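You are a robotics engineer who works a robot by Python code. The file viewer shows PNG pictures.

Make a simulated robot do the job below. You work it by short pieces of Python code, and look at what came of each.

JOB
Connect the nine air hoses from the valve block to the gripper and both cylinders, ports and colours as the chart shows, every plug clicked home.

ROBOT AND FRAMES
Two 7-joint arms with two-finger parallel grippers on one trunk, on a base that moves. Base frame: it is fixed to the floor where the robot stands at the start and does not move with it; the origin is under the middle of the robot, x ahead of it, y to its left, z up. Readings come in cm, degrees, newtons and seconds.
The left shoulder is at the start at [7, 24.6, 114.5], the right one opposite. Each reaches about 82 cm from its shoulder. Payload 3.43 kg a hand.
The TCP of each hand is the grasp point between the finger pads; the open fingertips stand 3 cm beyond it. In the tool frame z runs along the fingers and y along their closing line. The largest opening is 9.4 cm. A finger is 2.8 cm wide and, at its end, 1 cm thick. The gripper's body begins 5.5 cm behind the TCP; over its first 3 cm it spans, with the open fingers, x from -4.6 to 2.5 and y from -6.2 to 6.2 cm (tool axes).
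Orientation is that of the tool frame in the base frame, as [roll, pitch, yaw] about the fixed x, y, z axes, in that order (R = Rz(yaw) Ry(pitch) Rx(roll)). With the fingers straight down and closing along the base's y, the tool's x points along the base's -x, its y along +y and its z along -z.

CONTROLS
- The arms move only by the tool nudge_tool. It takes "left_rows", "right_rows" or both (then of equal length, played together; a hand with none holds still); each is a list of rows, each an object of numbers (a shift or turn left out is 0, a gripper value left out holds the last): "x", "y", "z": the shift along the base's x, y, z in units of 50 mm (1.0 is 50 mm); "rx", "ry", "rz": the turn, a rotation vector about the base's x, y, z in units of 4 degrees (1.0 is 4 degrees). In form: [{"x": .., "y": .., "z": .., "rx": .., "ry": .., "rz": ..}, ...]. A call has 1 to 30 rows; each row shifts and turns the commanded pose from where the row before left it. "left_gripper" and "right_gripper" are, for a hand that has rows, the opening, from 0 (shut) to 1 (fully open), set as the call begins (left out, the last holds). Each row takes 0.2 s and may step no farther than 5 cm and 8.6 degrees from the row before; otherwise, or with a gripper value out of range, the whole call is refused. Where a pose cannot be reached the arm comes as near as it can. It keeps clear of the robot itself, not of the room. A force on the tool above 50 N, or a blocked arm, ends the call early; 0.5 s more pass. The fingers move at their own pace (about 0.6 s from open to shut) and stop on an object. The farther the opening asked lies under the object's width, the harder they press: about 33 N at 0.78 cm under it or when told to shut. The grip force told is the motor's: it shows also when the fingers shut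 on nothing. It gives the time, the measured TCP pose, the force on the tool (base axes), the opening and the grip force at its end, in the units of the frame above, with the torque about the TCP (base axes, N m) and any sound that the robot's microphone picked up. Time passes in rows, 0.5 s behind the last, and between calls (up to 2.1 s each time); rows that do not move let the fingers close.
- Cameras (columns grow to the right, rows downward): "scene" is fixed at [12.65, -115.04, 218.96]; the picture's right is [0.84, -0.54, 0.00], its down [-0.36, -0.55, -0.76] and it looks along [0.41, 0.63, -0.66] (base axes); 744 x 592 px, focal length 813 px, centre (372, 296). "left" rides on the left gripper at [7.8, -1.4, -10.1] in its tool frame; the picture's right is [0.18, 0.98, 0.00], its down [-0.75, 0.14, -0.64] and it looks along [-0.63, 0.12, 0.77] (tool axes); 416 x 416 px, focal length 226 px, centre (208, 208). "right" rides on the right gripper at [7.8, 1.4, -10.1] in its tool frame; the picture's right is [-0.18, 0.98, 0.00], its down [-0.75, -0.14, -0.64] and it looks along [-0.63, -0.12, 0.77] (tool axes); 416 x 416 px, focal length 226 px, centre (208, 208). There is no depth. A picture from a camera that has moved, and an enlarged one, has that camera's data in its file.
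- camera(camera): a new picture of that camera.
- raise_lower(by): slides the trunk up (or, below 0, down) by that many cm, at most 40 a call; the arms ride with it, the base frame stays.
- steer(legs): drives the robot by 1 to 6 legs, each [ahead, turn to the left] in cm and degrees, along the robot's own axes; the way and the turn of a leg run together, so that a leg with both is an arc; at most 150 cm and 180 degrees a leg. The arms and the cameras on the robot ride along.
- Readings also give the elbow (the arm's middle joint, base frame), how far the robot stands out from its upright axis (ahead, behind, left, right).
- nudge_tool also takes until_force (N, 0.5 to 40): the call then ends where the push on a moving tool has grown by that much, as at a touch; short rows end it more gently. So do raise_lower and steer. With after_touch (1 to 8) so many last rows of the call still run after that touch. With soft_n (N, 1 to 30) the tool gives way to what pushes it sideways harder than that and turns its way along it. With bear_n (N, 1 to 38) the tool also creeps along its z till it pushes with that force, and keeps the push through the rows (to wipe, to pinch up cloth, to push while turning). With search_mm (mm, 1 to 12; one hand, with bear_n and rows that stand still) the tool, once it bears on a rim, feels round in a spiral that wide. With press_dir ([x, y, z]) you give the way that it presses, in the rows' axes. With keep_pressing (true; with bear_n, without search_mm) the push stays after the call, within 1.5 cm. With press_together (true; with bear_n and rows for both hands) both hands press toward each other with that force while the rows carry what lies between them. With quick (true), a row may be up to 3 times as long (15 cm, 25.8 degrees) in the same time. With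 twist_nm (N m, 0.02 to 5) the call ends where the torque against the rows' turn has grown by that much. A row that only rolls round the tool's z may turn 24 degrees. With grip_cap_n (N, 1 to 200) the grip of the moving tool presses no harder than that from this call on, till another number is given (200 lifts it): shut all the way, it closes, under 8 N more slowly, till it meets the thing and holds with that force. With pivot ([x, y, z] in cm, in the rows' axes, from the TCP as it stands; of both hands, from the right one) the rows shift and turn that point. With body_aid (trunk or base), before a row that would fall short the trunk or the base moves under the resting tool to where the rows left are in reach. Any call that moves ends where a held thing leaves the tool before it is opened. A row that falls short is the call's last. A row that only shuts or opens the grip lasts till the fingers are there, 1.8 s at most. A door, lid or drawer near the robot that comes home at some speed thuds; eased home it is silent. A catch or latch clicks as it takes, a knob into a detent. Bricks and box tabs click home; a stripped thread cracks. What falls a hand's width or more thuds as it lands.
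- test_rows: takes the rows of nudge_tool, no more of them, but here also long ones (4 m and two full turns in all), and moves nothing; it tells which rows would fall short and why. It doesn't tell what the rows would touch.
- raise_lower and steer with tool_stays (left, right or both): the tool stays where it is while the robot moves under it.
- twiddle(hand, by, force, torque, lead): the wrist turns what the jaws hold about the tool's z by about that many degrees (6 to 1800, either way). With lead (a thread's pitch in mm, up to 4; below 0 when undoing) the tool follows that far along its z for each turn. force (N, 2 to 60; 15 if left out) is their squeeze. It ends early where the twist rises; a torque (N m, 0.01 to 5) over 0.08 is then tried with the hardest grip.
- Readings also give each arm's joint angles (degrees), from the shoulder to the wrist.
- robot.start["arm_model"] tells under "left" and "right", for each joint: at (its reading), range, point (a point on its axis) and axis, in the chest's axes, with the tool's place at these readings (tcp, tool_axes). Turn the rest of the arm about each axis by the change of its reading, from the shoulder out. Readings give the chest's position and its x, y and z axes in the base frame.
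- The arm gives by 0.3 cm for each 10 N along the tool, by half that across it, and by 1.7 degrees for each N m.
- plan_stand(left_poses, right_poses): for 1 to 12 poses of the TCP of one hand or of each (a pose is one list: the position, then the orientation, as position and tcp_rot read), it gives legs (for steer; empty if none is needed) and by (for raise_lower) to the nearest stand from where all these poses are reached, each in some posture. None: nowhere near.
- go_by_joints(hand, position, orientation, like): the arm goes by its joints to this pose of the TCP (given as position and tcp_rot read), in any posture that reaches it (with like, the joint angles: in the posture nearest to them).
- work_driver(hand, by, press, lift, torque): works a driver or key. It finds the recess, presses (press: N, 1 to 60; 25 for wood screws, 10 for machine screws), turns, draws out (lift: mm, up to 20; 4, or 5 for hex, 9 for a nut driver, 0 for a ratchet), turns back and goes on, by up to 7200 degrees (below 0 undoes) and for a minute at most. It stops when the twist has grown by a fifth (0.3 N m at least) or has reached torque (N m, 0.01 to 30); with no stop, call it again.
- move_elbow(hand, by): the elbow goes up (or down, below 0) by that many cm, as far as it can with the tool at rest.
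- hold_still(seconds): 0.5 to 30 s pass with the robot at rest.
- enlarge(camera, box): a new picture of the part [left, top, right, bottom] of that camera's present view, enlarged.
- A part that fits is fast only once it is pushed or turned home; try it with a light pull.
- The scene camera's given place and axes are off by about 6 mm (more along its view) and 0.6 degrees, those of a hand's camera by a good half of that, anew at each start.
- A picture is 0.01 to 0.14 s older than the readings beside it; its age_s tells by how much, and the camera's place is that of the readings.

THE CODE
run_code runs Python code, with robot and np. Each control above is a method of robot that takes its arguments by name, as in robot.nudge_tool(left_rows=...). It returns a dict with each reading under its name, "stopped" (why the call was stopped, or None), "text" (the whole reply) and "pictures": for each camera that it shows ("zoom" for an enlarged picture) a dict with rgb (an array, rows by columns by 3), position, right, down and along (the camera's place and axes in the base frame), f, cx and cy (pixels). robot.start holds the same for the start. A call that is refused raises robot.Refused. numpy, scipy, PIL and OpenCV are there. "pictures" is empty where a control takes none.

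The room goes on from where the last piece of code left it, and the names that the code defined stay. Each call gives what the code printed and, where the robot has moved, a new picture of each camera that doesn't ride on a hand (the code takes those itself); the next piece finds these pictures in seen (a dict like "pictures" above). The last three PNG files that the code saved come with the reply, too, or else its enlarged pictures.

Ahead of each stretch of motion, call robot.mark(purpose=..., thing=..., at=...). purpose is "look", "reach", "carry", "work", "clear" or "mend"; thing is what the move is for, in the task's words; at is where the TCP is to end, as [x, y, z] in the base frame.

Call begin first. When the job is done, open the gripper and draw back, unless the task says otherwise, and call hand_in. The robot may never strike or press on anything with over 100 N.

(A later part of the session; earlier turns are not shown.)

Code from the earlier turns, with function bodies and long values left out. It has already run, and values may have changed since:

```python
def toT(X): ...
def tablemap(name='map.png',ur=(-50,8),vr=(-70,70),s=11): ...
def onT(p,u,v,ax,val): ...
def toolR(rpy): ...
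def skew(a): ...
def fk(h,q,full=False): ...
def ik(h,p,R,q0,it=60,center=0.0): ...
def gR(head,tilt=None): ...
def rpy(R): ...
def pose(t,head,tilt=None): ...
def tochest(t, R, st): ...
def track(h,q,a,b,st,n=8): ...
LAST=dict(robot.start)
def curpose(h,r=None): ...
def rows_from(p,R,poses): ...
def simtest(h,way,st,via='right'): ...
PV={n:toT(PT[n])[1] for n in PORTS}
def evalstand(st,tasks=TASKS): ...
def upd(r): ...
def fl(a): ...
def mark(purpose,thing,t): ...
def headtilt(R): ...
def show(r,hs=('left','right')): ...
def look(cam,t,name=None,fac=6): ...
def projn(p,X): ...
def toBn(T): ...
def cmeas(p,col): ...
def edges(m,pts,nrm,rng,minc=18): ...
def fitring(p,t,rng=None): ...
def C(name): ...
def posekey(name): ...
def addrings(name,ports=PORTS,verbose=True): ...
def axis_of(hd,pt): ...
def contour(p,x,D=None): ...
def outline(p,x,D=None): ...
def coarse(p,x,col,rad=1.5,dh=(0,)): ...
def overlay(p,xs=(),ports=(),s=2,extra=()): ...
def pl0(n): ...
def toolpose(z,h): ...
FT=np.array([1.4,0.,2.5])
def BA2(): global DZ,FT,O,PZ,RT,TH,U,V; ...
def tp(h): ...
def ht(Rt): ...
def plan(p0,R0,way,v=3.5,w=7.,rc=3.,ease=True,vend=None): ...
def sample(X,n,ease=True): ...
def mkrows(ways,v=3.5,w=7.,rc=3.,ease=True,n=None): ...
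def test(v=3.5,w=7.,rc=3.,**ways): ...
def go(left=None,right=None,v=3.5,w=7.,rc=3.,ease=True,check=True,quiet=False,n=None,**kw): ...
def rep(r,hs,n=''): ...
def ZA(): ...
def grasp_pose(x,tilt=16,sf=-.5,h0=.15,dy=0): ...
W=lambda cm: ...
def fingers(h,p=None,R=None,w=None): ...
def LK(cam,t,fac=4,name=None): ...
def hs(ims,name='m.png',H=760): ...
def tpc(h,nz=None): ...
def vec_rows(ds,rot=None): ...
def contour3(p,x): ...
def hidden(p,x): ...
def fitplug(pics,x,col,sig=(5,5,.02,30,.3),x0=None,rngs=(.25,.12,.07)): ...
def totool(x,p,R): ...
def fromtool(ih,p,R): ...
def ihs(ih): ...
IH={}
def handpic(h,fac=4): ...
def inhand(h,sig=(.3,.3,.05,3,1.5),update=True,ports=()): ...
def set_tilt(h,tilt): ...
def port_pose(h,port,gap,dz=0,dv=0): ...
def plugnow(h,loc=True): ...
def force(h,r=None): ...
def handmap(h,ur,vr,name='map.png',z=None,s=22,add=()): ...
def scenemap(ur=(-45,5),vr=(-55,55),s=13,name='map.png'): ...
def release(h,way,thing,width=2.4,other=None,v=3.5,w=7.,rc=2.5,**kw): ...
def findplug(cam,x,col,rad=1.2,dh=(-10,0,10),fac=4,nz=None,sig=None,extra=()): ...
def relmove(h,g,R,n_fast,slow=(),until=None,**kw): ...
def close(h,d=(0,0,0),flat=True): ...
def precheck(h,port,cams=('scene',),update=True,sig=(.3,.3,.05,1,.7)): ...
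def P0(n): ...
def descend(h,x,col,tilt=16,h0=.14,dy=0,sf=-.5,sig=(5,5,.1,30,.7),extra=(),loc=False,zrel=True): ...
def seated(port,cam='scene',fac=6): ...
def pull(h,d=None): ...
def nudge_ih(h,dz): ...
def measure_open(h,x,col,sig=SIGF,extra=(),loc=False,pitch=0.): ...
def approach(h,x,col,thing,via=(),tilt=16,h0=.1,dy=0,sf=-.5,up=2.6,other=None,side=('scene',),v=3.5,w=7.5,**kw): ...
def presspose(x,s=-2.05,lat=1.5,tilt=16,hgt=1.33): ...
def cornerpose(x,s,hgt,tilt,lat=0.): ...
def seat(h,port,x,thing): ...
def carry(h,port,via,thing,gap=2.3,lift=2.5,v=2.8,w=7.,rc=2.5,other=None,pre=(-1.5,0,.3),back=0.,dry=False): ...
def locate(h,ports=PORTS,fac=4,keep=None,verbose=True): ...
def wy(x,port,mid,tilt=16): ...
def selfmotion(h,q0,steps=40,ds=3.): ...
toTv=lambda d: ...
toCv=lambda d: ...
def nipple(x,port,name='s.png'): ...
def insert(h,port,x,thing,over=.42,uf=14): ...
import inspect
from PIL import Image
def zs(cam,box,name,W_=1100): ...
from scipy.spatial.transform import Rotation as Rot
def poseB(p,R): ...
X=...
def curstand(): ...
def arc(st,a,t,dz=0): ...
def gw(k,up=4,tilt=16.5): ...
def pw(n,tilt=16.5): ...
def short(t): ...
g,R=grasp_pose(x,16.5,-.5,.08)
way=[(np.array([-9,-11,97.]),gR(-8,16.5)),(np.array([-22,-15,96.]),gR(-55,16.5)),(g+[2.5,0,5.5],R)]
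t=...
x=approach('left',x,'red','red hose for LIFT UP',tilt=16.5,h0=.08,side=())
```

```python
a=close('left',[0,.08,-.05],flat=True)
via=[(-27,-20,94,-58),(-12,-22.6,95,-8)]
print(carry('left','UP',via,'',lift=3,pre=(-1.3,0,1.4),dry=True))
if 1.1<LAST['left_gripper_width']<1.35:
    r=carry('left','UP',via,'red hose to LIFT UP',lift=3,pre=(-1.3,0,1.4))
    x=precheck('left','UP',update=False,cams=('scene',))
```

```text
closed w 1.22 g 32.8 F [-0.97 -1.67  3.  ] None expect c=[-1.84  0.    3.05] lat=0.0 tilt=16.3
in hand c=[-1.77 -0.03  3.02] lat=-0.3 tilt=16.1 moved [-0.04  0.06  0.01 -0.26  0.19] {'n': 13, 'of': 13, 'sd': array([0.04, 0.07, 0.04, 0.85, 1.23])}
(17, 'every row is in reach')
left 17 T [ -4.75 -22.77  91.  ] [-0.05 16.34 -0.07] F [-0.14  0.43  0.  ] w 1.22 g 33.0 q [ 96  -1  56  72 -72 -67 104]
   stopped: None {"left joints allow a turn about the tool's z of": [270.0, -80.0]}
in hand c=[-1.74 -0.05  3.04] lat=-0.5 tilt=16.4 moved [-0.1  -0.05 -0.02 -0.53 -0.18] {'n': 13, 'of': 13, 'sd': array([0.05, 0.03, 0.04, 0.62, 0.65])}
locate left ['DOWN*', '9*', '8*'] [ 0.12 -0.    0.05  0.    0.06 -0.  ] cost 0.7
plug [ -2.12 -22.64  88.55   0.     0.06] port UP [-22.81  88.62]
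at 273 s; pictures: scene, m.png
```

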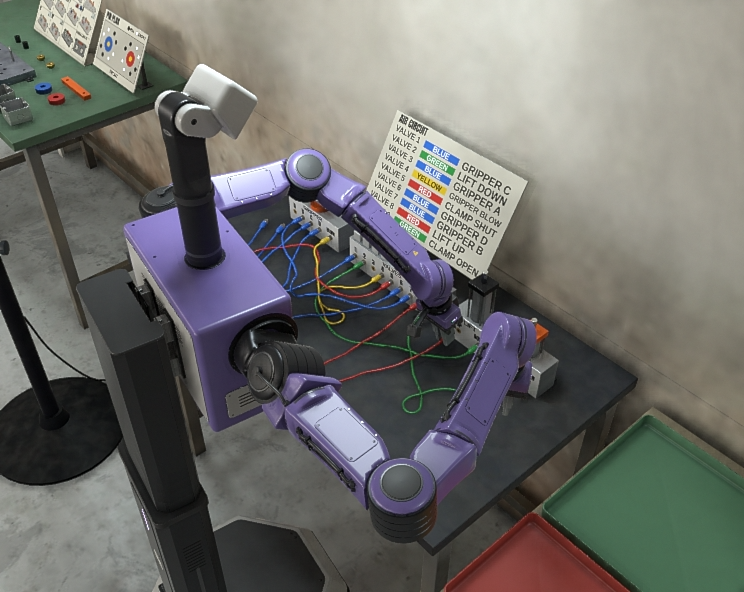

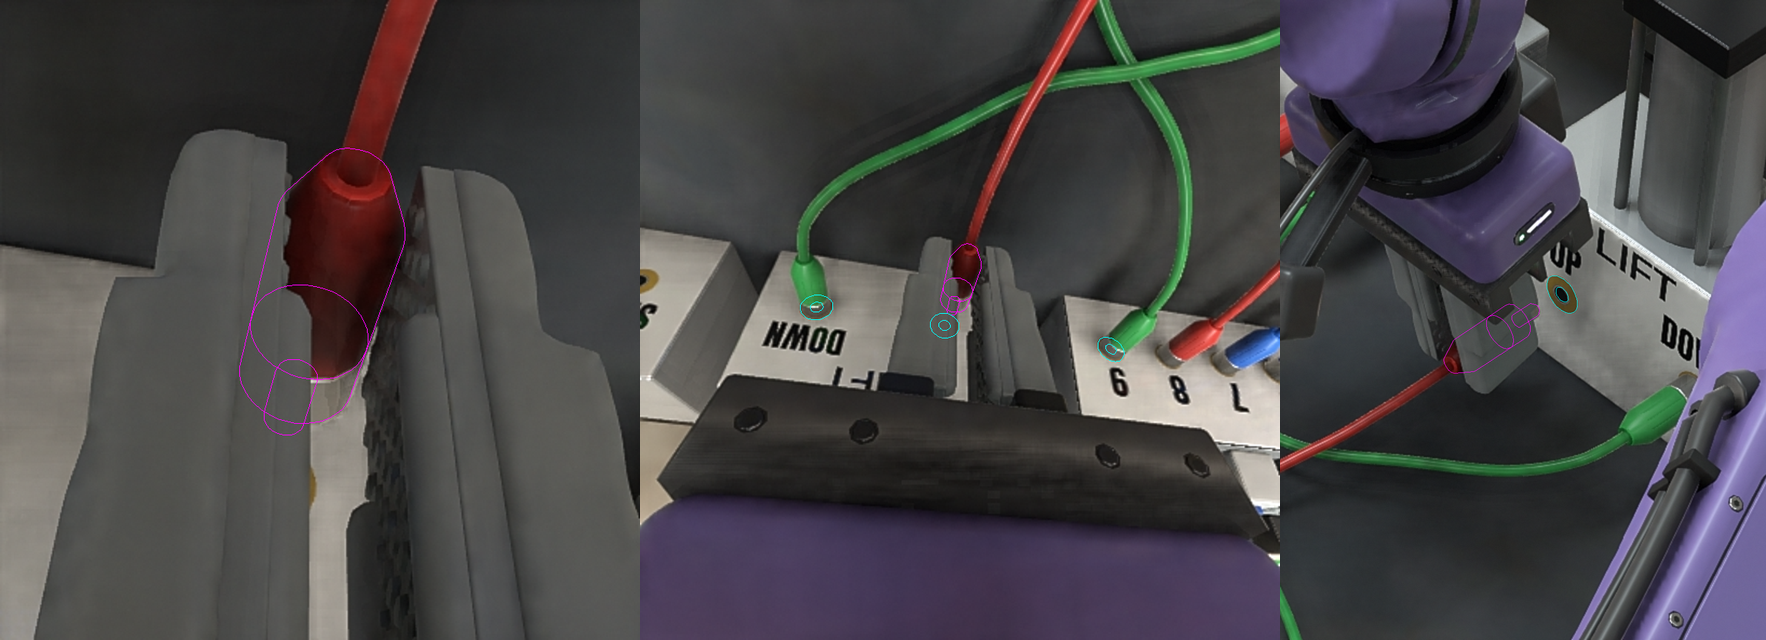

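```python
IH['left']=(np.array([-1.77,-.02,3.04]),IH['left'][1]);x=fromtool(IH['left'],*tpc('left'));print(x)
ok=seat('left','UP',x,'red hose into LIFT UP')
zs('scene',[240,220,520,440],'sc.png',1000)
```

```text
[ -2.18 -22.66  88.54   0.     0.06]
insert UP heard snap F [-12.47   3.76   2.2 ] plug [ -0.21 -22.8   88.61   0.02  -0.64] err [ 0.01 -0.01] None []
pull: F [ 3.2  -1.01  2.17] plug [ -0.23 -22.79  88.61  -0.1    0.37] heard None None
HOLDS {'C': 'blue', '1': 'blue', 'BLOW': 'yellow', '4': 'yellow', '2': 'green', 'D': 'blue', '5': 'red', '6': 'blue', '7': 'blue', 'OPEN': 'green', '9': 'green', 'B': 'blue', 'DOWN': 'green', '8': 'red', 'UP': 'red'}
at 277 s; pictures: scene, sc.png
```

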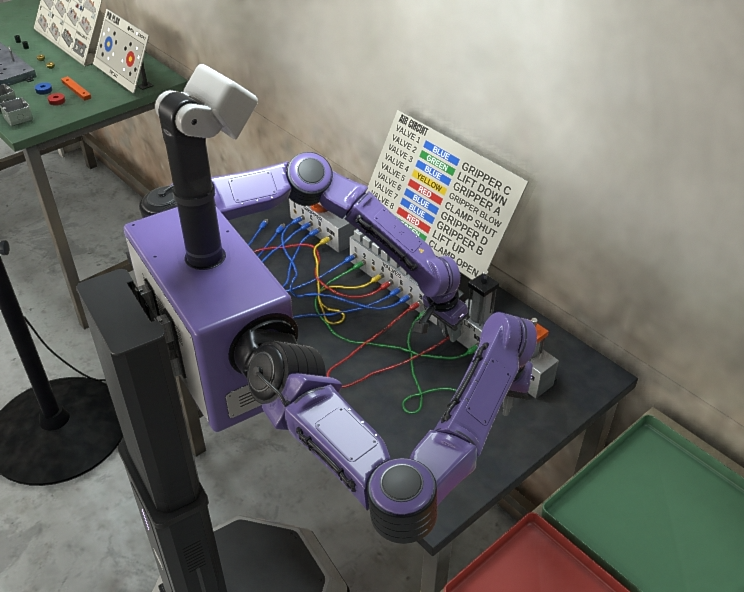

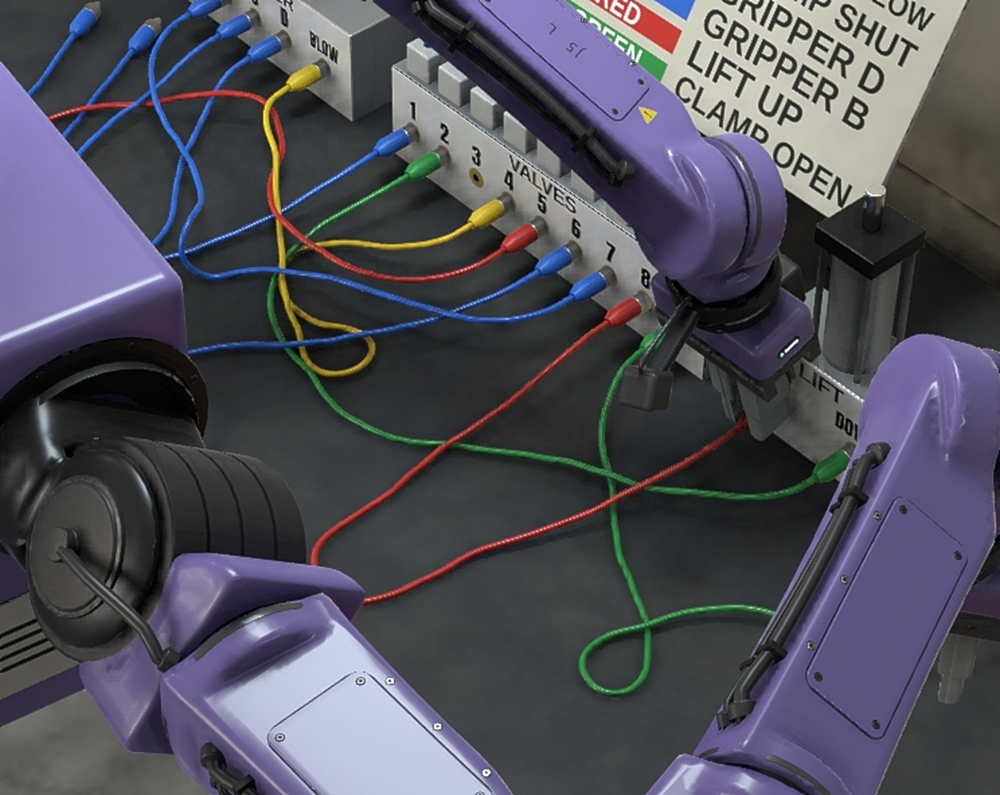

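```python
x=np.array(X['R1b']);x[2]=ZA();g,R=grasp_pose(x,16.5,-.5,.08);print(g)
way=[(np.array([-8,-20,97.5]),gR(-8,16.5)),(np.array([-11,0,98.]),gR(-38,16.5)),(np.array([-16,20,96.5]),gR(-78,16.5)),(g+[1.5,0,6],R)]
t=test(left=way+[(g+[0,0,3],R),(g,R),(g+[0,0,3],R),(np.array([-16,14,95.]),gR(-72,16.5)),(np.array([-14,-8,95.]),gR(-50,16.5))],v=4.8);print(t)
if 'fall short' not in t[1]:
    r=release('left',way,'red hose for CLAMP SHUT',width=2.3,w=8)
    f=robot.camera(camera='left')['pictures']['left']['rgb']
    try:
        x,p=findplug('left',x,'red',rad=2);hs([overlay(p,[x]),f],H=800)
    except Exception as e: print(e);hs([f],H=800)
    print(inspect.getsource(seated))
```

```text
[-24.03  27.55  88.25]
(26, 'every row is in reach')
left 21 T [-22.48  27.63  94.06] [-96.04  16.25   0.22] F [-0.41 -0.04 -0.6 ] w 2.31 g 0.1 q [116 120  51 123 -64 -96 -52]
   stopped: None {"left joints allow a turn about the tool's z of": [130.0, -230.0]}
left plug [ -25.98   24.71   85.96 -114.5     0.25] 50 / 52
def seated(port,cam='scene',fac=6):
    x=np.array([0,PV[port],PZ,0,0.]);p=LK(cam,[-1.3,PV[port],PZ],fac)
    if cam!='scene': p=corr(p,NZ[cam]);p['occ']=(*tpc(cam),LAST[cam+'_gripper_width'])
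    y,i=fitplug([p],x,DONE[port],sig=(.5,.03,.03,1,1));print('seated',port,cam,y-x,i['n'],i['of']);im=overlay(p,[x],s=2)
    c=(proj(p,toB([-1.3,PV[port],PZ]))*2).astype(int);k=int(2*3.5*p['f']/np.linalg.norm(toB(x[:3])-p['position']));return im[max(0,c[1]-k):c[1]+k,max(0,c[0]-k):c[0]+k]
at 282 s; pictures: scene, m.png
```

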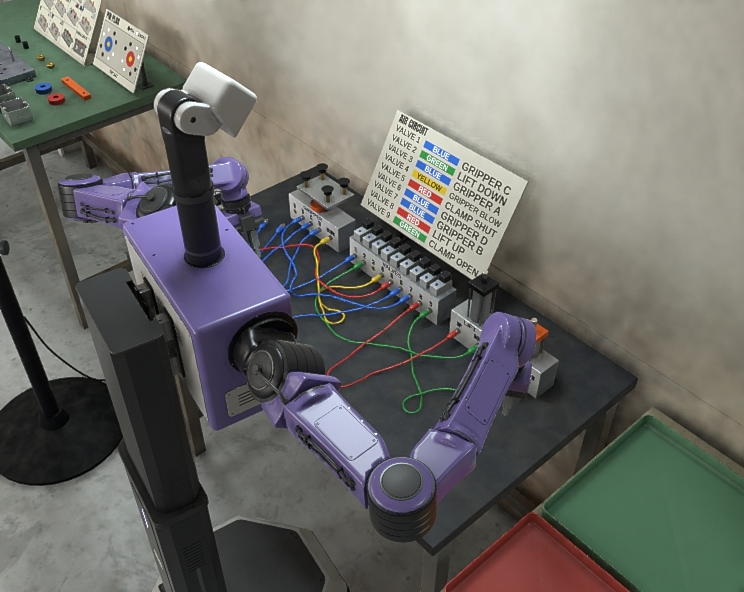

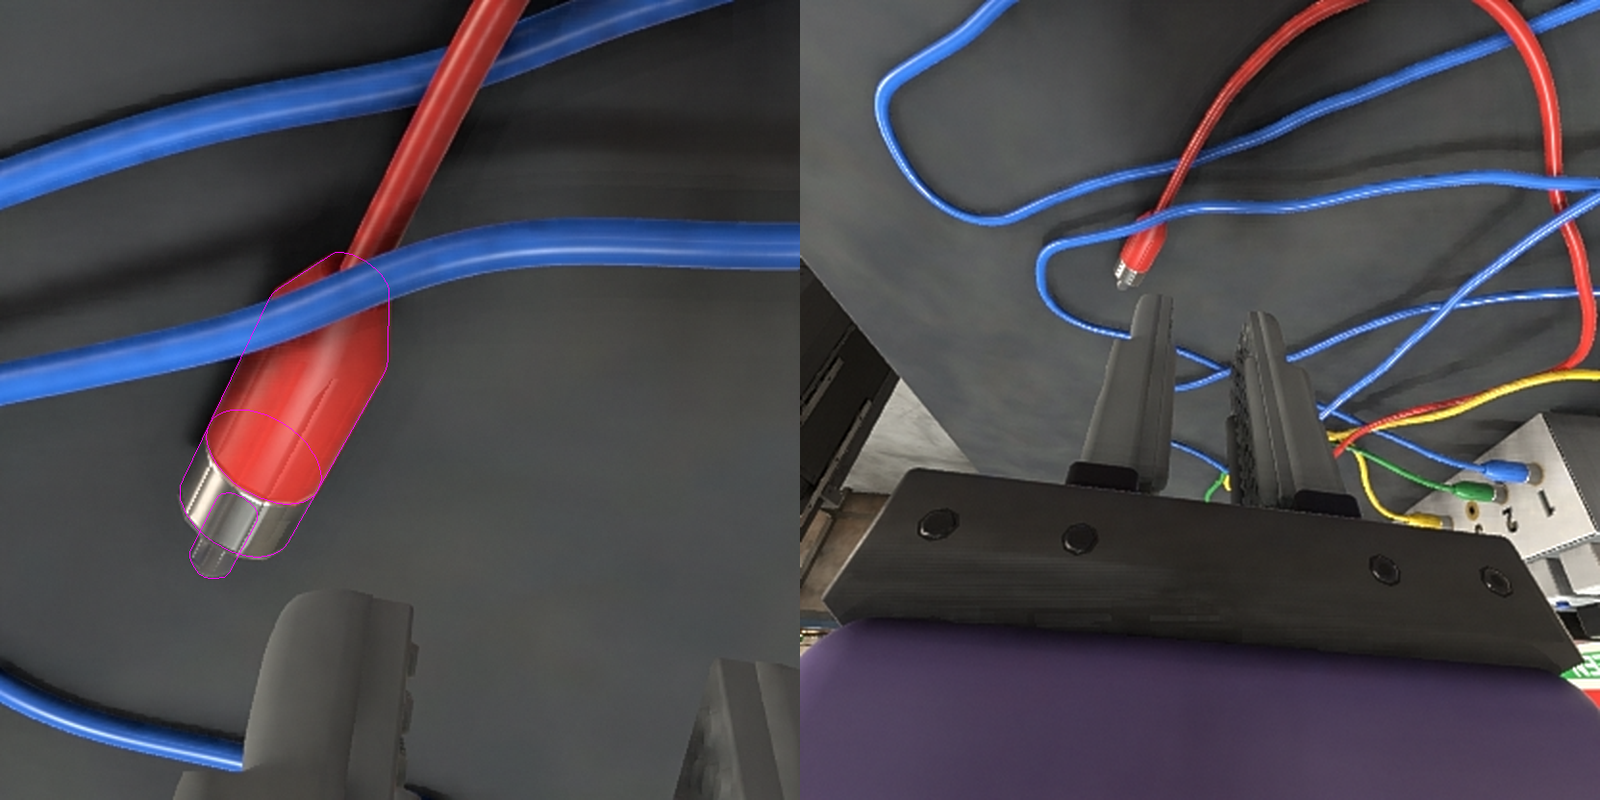

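```python
xr=x.copy();X['R1b']=list(xr)
ur=(-36,-14);vr=(16,38)
m=handmap('left',ur,vr,'map.png',z=ZA()+.1,s=40)
from PIL import ImageDraw
im=Image.fromarray(m);d=ImageDraw.Draw(im)
def px(p): return ((vr[1]-p[1])*40,(ur[1]-p[0])*40)
a=axis_of(xr[3],0);n=np.array([-a[1],a[0],0])
for sf,c in ((-.5,'yellow'),(1.5,'white')):
    for sg in (1,-1):
        P=[xr[:3]+a*s+n*sg*l for s,l in ((sf,1.15),(sf-2.7,1.15),(sf-2.7,2.15),(sf,2.15),(sf,1.15))];d.line([px(p) for p in P],fill=c)
im.save('map.png')
hs([seated('UP'),seated('DOWN'),seated('8'),seated('9')],H=400)
print(FT)
```

```text
seated UP scene [-0.16  0.    0.    0.1   1.58] 56 56
seated DOWN scene [-0.1   0.01  0.   -0.55 -0.06] 46 50
seated 8 scene [-0.08  0.01  0.   -0.43 -0.2 ] 56 56
seated 9 scene [-0.09  0.01  0.    0.18  0.34] 56 56
[1.38 0.08 2.64]
at 282 s; pictures: map.png, m.png
```

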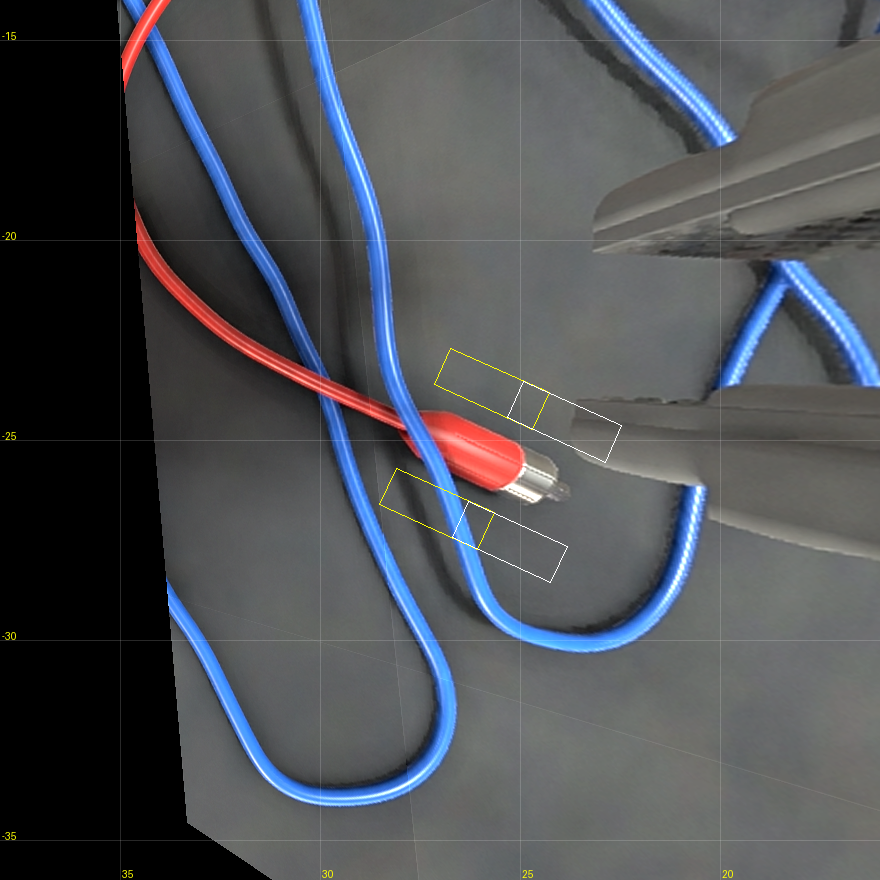

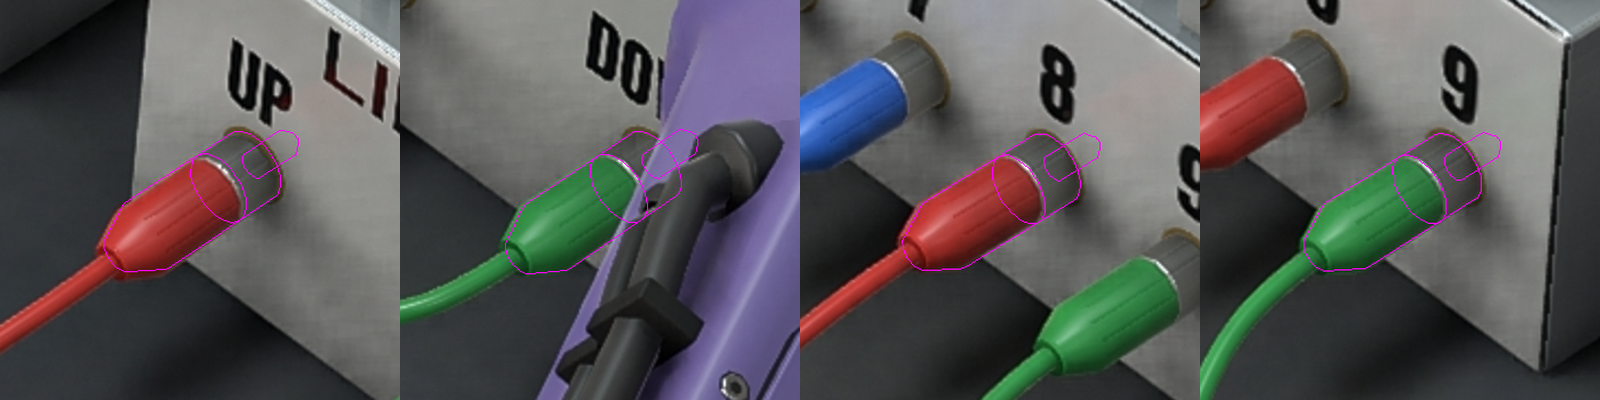

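```python
S0=curstand();tl=16.5
g,R=grasp_pose(xr,tl,-.5,.08);g2,_=grasp_pose(xr,tl,2.5,.12);hd=xr[3];print(g,g2)
A=[(*(g2+[0,0,3]),hd,tl),(*g2,hd,tl),(*g,hd,tl),(*(g+[0,-2,2]),hd+5,tl),(-22,12,93,-90,tl),(-18,-4,94,-72,tl),(-15,-16,95,-45,tl)]
print(short(simtest('left',A,S0,via='left')['text']))
S1=arc(S0,0,-14)
def inS1(w,S0=S0,S1=S1):
    p,R=tochest(w[:3],gR(w[3],w[4]),S0);Rc=Rot.from_euler('z',S1[2],degrees=True).as_matrix();return (*(Rc@p+[S1[0],S1[1],S1[3]]),w[3]+S1[2]-S0[2],w[4])
for k in (5,6,7):
    B=[inS1(w) for w in A[:k]];print(k,np.round(B[-1],1))
    print(short(simtest('left',B+[(-14,-29,95,-30,tl),(-6.5,PV['SHUT'],92.2,0,tl),(-1.5,PV['SHUT'],91,0,tl)],S1,via='left')['text']))
r=simtest('left',A,S0,via='left');print(r.keys())
```

```text
[-24.92  27.04  88.25] [-26.17  24.31  88.29]
OK
5 [ -17.7    2.3   93.  -104.    16.5]
OK
6 [-17.7 -14.1  94.  -86.   16.5]
OK
7 [-17.7 -26.5  95.  -59.   16.5]
OK
dict_keys(['stopped', 'text', 'every row is in reach', 'pictures'])
at 282 s; pictures: scene
```

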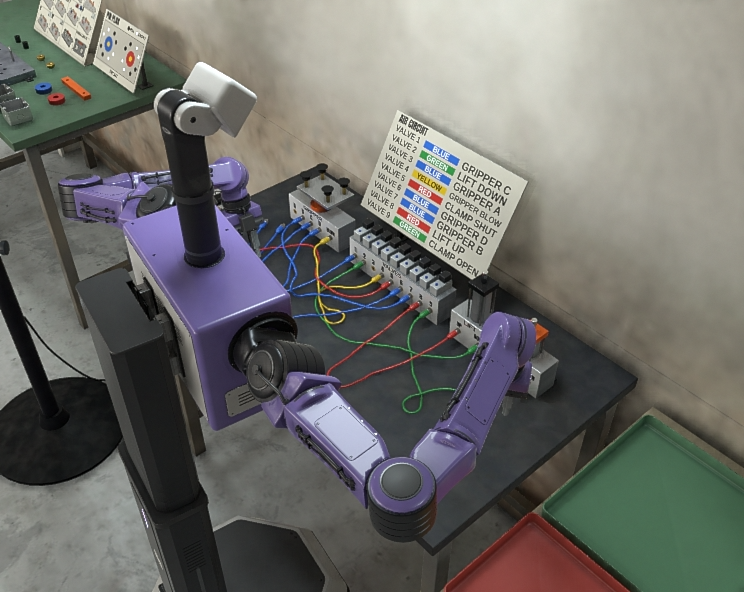

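```python
mark('reach','red hose for CLAMP SHUT',g)
go(left=[(g2+[0.3,.6,4],R),(g2+[0,0,2.6],R)],v=3,w=7)
x=xr.copy();x[2]=ZA()+(tp('left')[0][2]-toT(LAST['left_position'])[2])/2
x,r=descend('left',x,'red',16.5,.12,0,2.5,sig=(5,5,.02,30,.3))
x2,a=measure_open('left',x,'red')
f=robot.camera(camera='left')['pictures']['left']['rgb']
hs([a,f],H=750)
```

```text
left 5 T [-26.27  24.27  91.03] [-114.49   16.21    0.13] F [-0.14  0.43  0.3 ] w 2.31 g 0.1 q [114 121  45 129 -70 -95 -64]
   stopped: None {"left joints allow a turn about the tool's z of": [110.0, -240.0]}
left plug [ -26.     24.61   85.88 -115.4     0.23] 46 / 55
left  T [-26.2   24.2   88.28] [-115.4    16.62    0.04] F [ 0.   0.  -0.1] w 2.31 g 0.2 q [115 118  39 125 -73 -90 -68]
   stopped: None {"left joints allow a turn about the tool's z of": [110.0, -240.0]}
left plug [ -26.05   24.59   85.83 -116.05    0.  ] 47 / 54
open c=[ 1.09 -0.03  2.23] lat=-0.7 tilt=16.6 z cam/read 88.28 88.46
at 285 s; pictures: scene, m.png
```

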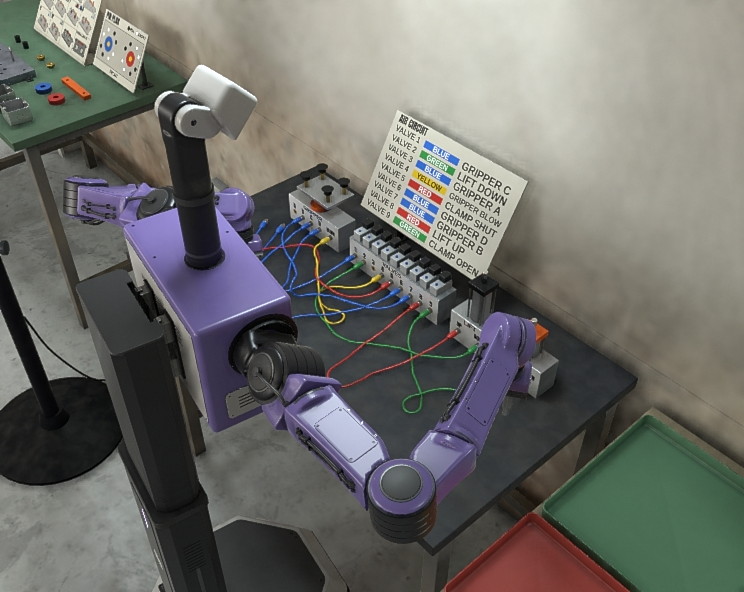

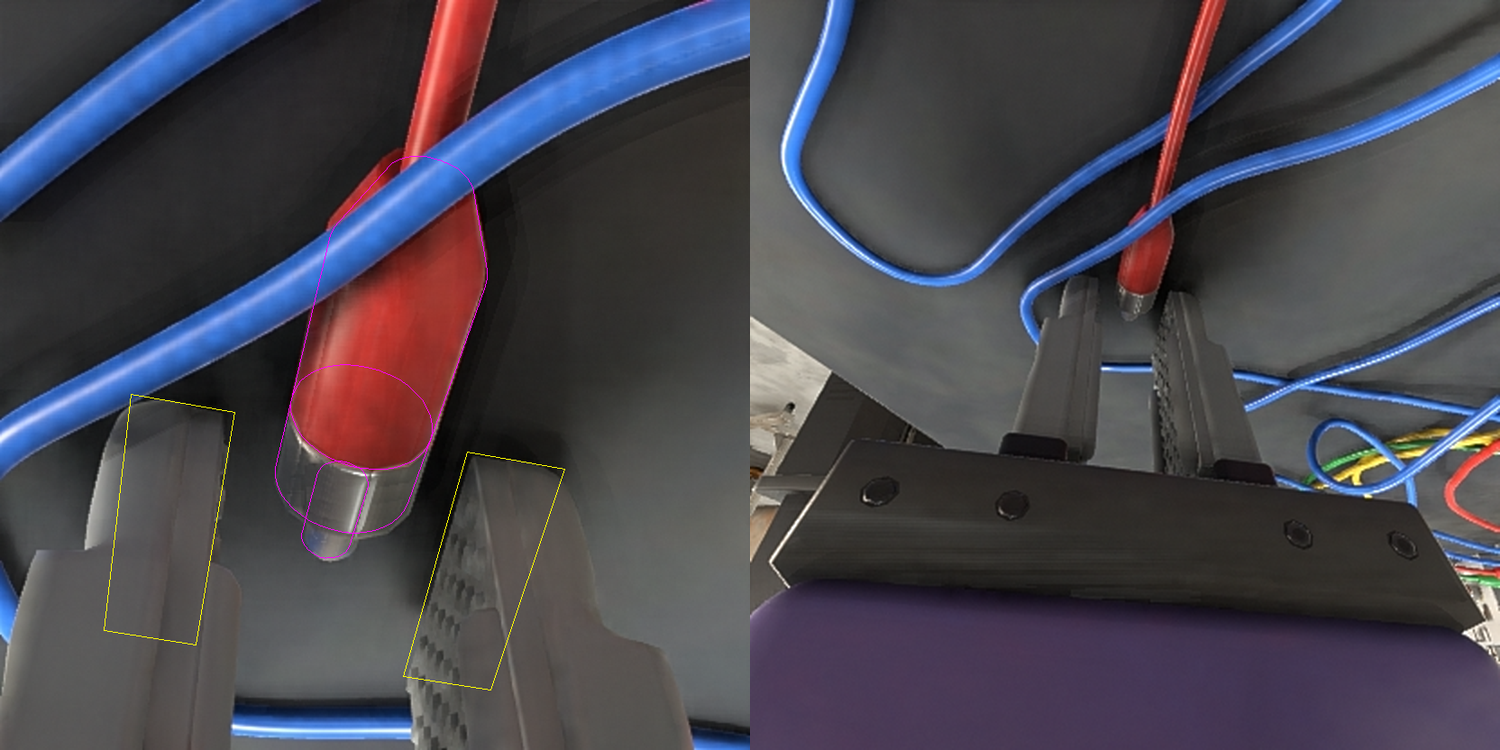

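```python
mark('reach','red hose for CLAMP SHUT',g)
d=-3.0*axis_of(-115.0,0)
r=upd(robot.nudge_tool(left_rows=vec_rows([d/6]*6),until_force=5));print(r['stopped'],force('left'),tp('left')[0])
x3,a=measure_open('left',x2,'red')
f=robot.camera(camera='left')['pictures']['left']['rgb']
hs([a,f],H=750)
```

```text
None [-0.2   0.03  0.1 ] [-25.01  26.97  88.14]
left plug [ -26.17   24.78   85.86 -114.25    0.03] 39 / 39
open c=[-1.72 -0.11  2.9 ] lat=1.1 tilt=16.6 z cam/read 88.14 88.27
at 287 s; pictures: scene, m.png
```

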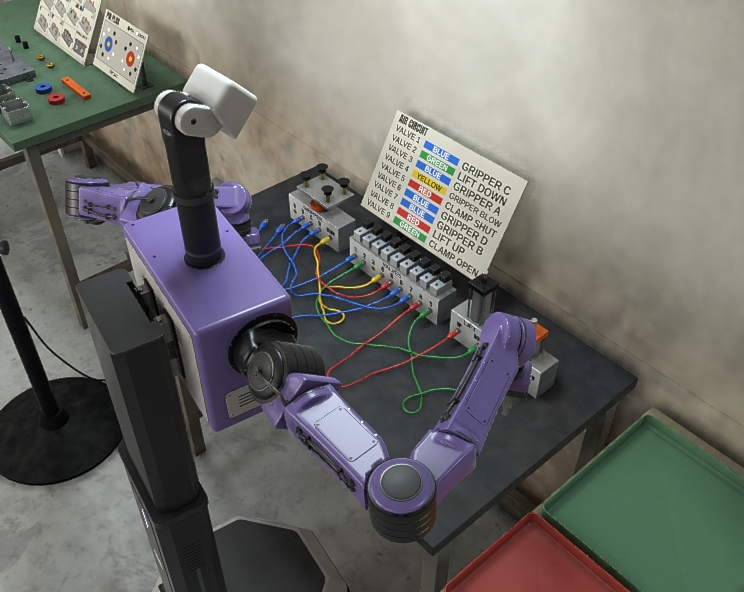

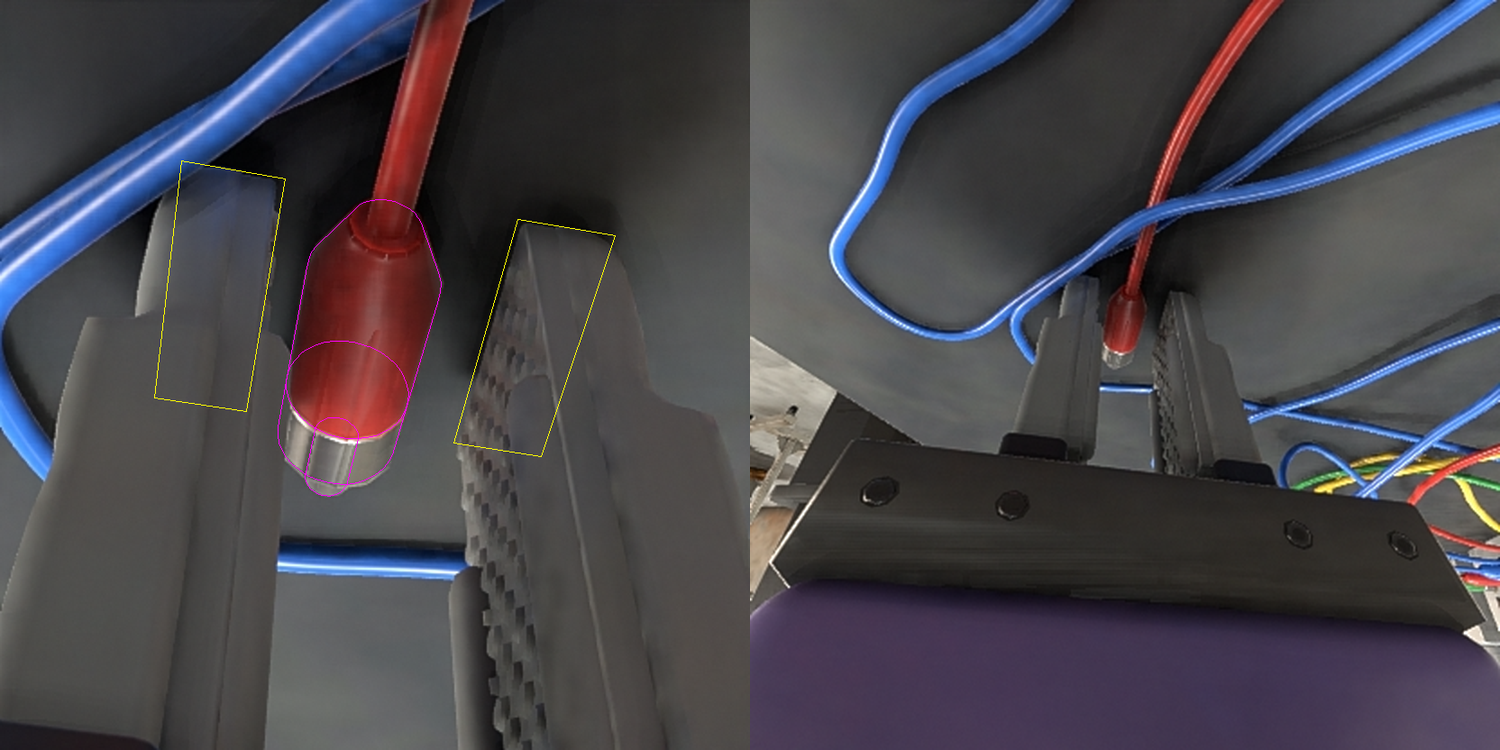

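```python
p0,R0=tp('left');d=-.12*axis_of(-114.5,0)-.1*R0[:,1];d[2]=0
a=close('left',list(d),flat=True)
if 1.1<LAST['left_gripper_width']<1.35:
    p0,R0=tp('left');tl=ht(port_pose('left','SHUT',2.3)[1])[1]
    way=[(p0+[-.2,-.6,1.5],R0),(p0+[0,-5,4.5],gR(-106,tl)),(np.array([-22.5,12,94.]),gR(-92,tl)),(np.array([-19.5,0,94.]),gR(-76,tl))]
    mark('carry','red hose to CLAMP SHUT',port_pose('left','SHUT',2.3)[0])
    r=go(left=way,v=2.2,w=6,rc=2,until_force=4)
    zs('scene',[230,200,470,390],'sc.png',1100)
    f=robot.camera(camera='left')['pictures']['left']['rgb'];hs([a,f],H=750)
```

```text
closed w 1.15 g 33.0 F [ 0.63 -0.5   0.6 ] None expect c=[-1.84  0.    2.93] lat=0.0 tilt=16.6
in hand c=[-1.97  0.08  2.94] lat=1.9 tilt=16.0 moved [ 0.01 -0.15  0.03  1.88  0.66] {'n': 8, 'of': 9, 'sd': array([0.06, 0.07, 0.04, 1.1 , 1.27])}
left 16 T [-19.52  -0.04  93.85] [-75.84  16.46  -0.06] F [ 0.58 -0.19 -0.2 ] w 1.15 g 32.8 q [113  58  41 132 -90 -51  20]
   stopped: None {"left joints allow a turn about the tool's z of": [190.0, -150.0]}
at 300 s; pictures: scene, sc.png, m.png
```

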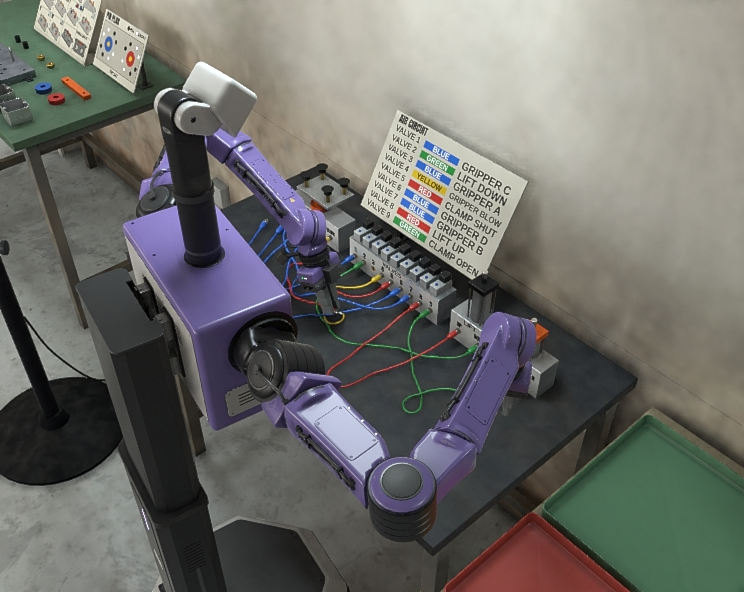

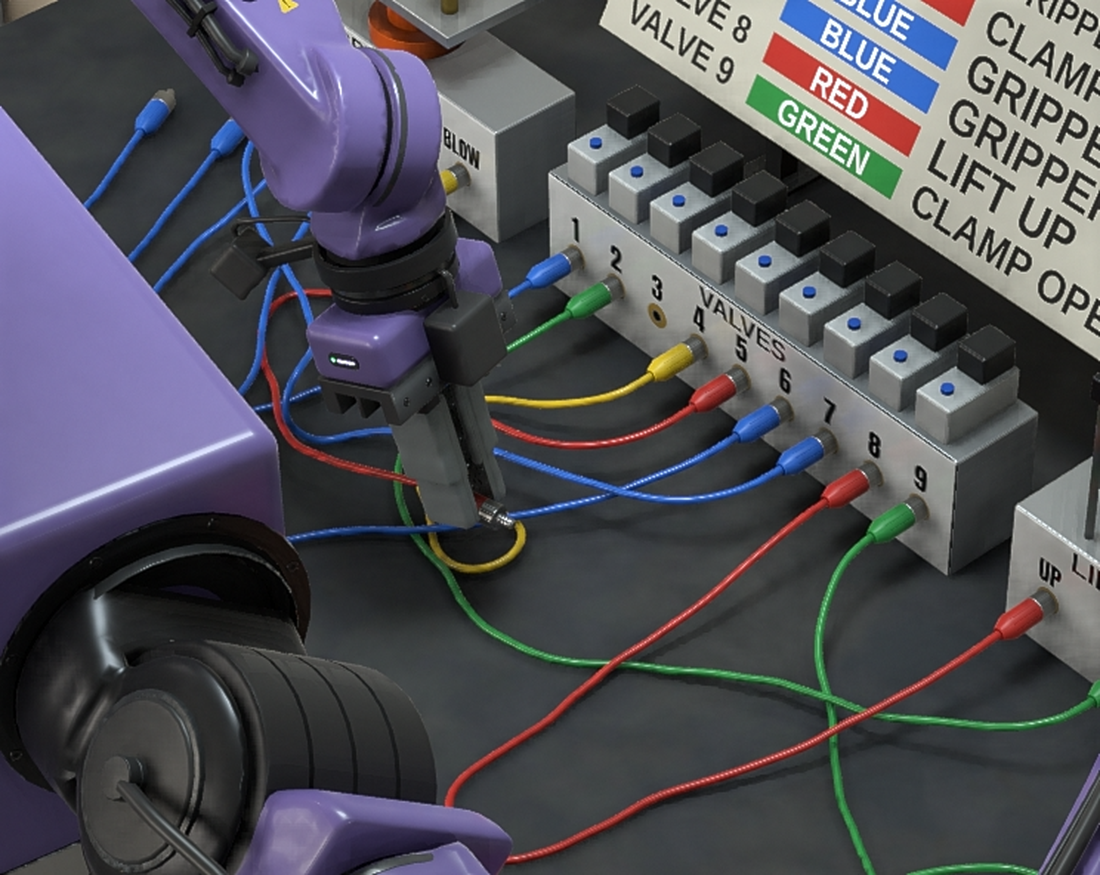

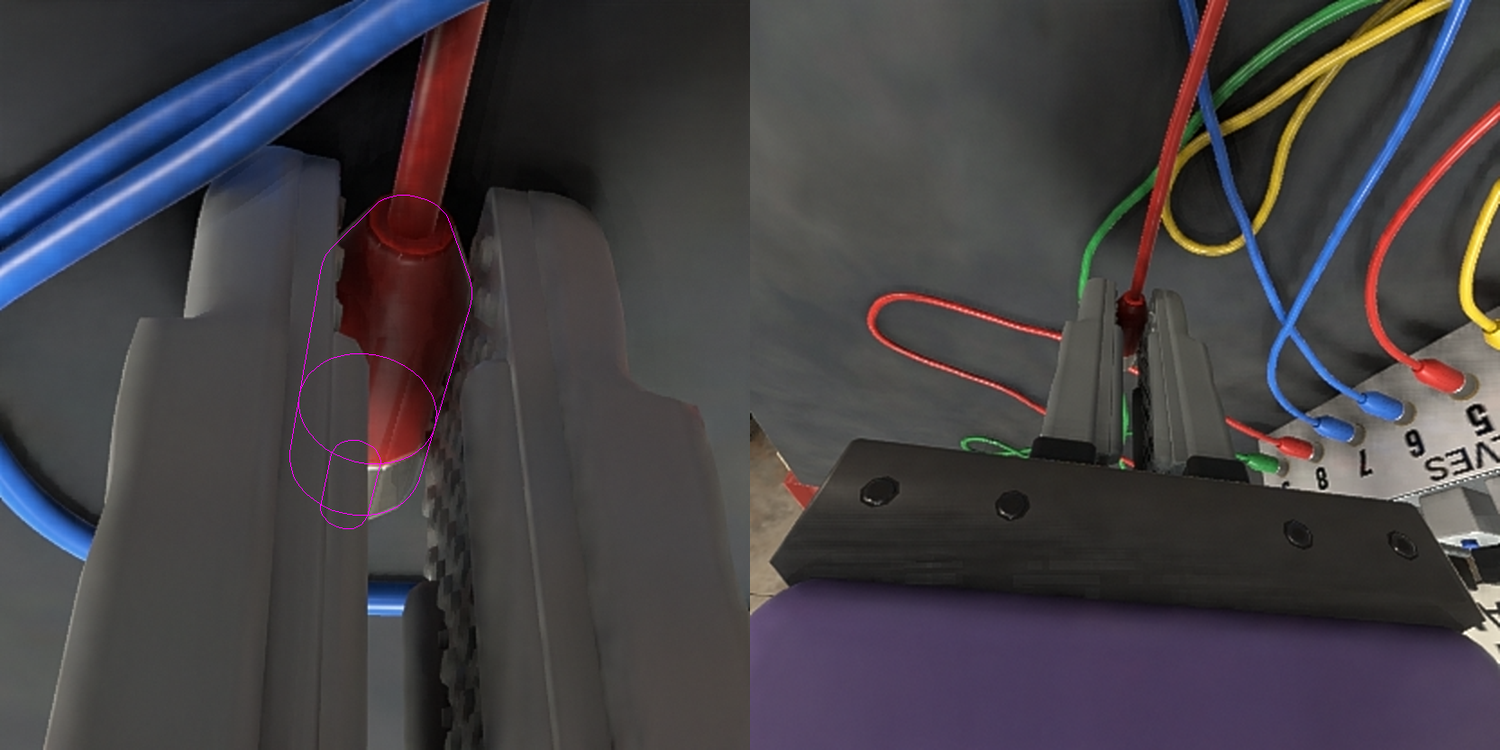

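```python
mark('carry','red hose to CLAMP SHUT',port_pose('left','SHUT',2.3)[0])
r=upd(robot.steer(legs=[[0,-14]],until_force=5));print(r['stopped'],r['text'][:600])
print(curstand(),tp('left')[0],ht(tp('left')[1]),force('left'),tp('right')[0])
zs('scene',[230,200,470,390],'sc.png',1100)
```

```text
None clock: 302.1
left_position: [82.02, -3.06, 94.06]
left_tcp_rot: [180.0, 16.5, 99.1]
left_ft_force: [0.5, -0.1, 0.2]
left_moment: [0.01, 0.02, -0.02]
left_gripper_width: 1.15
left_grasp_force: 33.3
left_joint angles: [113.1, 58.0, 41.0, 132.2, -89.6, -51.3, 20.2]
left_elbow: [76.59, 30.46, 129.25]
right_position: [73.84, -55.67, 108.14]
right_tcp_rot: [179.9, 11.4, -150.1]
right_ft_force: [0.1, -0.3, -0.1]
right_moment: [0.01, -0.02, 0.0]
right_gripper_width: 2.31
right_grasp_force: 0.0
right_joint angles: [143.3, 91.0, 40.9, 121.8, -55.2, -99.7, 17.5]
right_elbow: [37.95, -64.45, 124.2]
trunk 
[np.float64(-59.01406584262594), np.float64(-10.543510163555508), np.float64(-23.13266855811748), np.float64(124.61)] [-18.23  -9.8   93.84] [-89.69  16.5   -0.06] [ 0.48 -0.18  0.2 ] [-34.37 -60.41 108.12]
at 302 s; pictures: scene, sc.png
```

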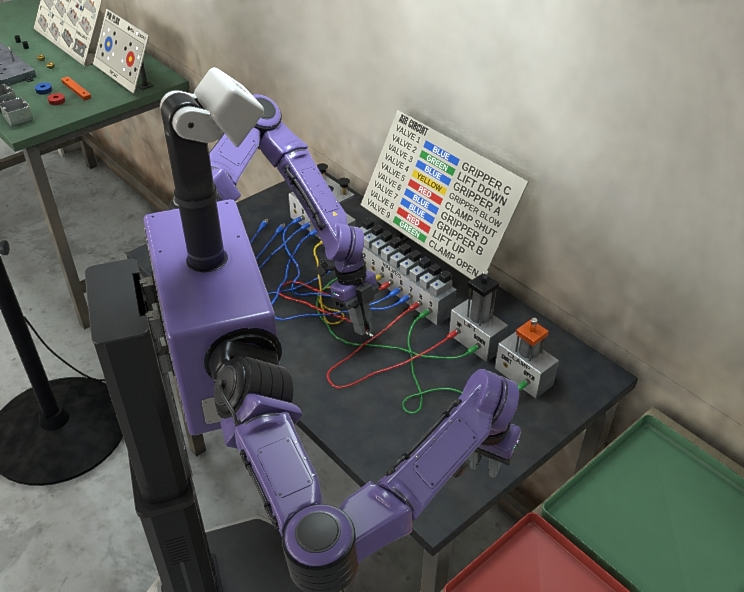

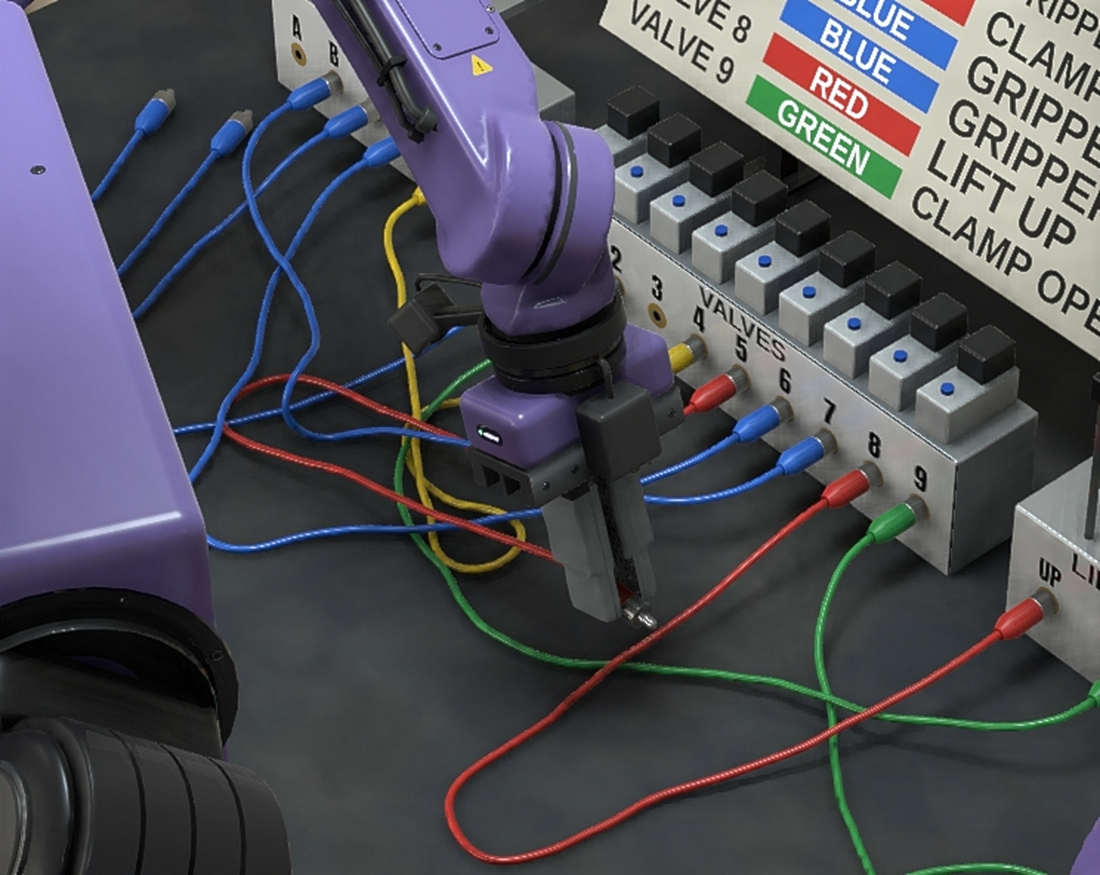

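```python
p1,R1=port_pose('left','SHUT',2.3);tl=ht(R1)[1];print(p1,tl)
way=[(np.array([-17.5,-22,94.3]),gR(-60,tl)),(np.array([-12.5,-33.5,94.3]),gR(-20,tl)),(p1+[-1.5,0,1.3],R1),(p1,R1)]
t=test(left=way+[(p1+[3.2,0,0],R1)],v=2.5);print(t)
if 'fall short' not in t[1]:
    mark('carry','red hose to CLAMP SHUT',p1)
    r=go(left=way,v=2.2,w=6,rc=2.5,until_force=4)
    if not r['stopped']: x=precheck('left','SHUT',update=False,cams=('scene',))
    zs('scene',[240,210,560,440],'sc.png',1100)
```

```text
[ -4.9  -37.2   90.91] 16.642099633459917
(18, 'every row is in reach')
left 19 T [ -4.79 -37.26  91.04] [-0.07 16.71 -0.  ] F [-0.56  0.29  0.4 ] w 1.14 g 32.4 q [ 90  -9  55  51 -64 -72 106]
   stopped: None {"left joints allow a turn about the tool's z of": [280.0, -70.0]}
in hand c=[-1.87  0.03  2.89] lat=0.9 tilt=16.2 moved [0.02 0.03 0.05 0.92 0.42] {'n': 8, 'of': 8, 'sd': array([0.06, 0.04, 0.04, 0.75, 0.66])}
locate left ['OPEN*', 'DOWN*'] [ 0.08  0.02  0.1  -0.01  0.06 -0.08] cost 0.7
plug [ -2.11 -37.15  88.72   0.03   0.07] port SHUT [-37.2   88.62]
at 316 s; pictures: scene, m.png, sc.png
```

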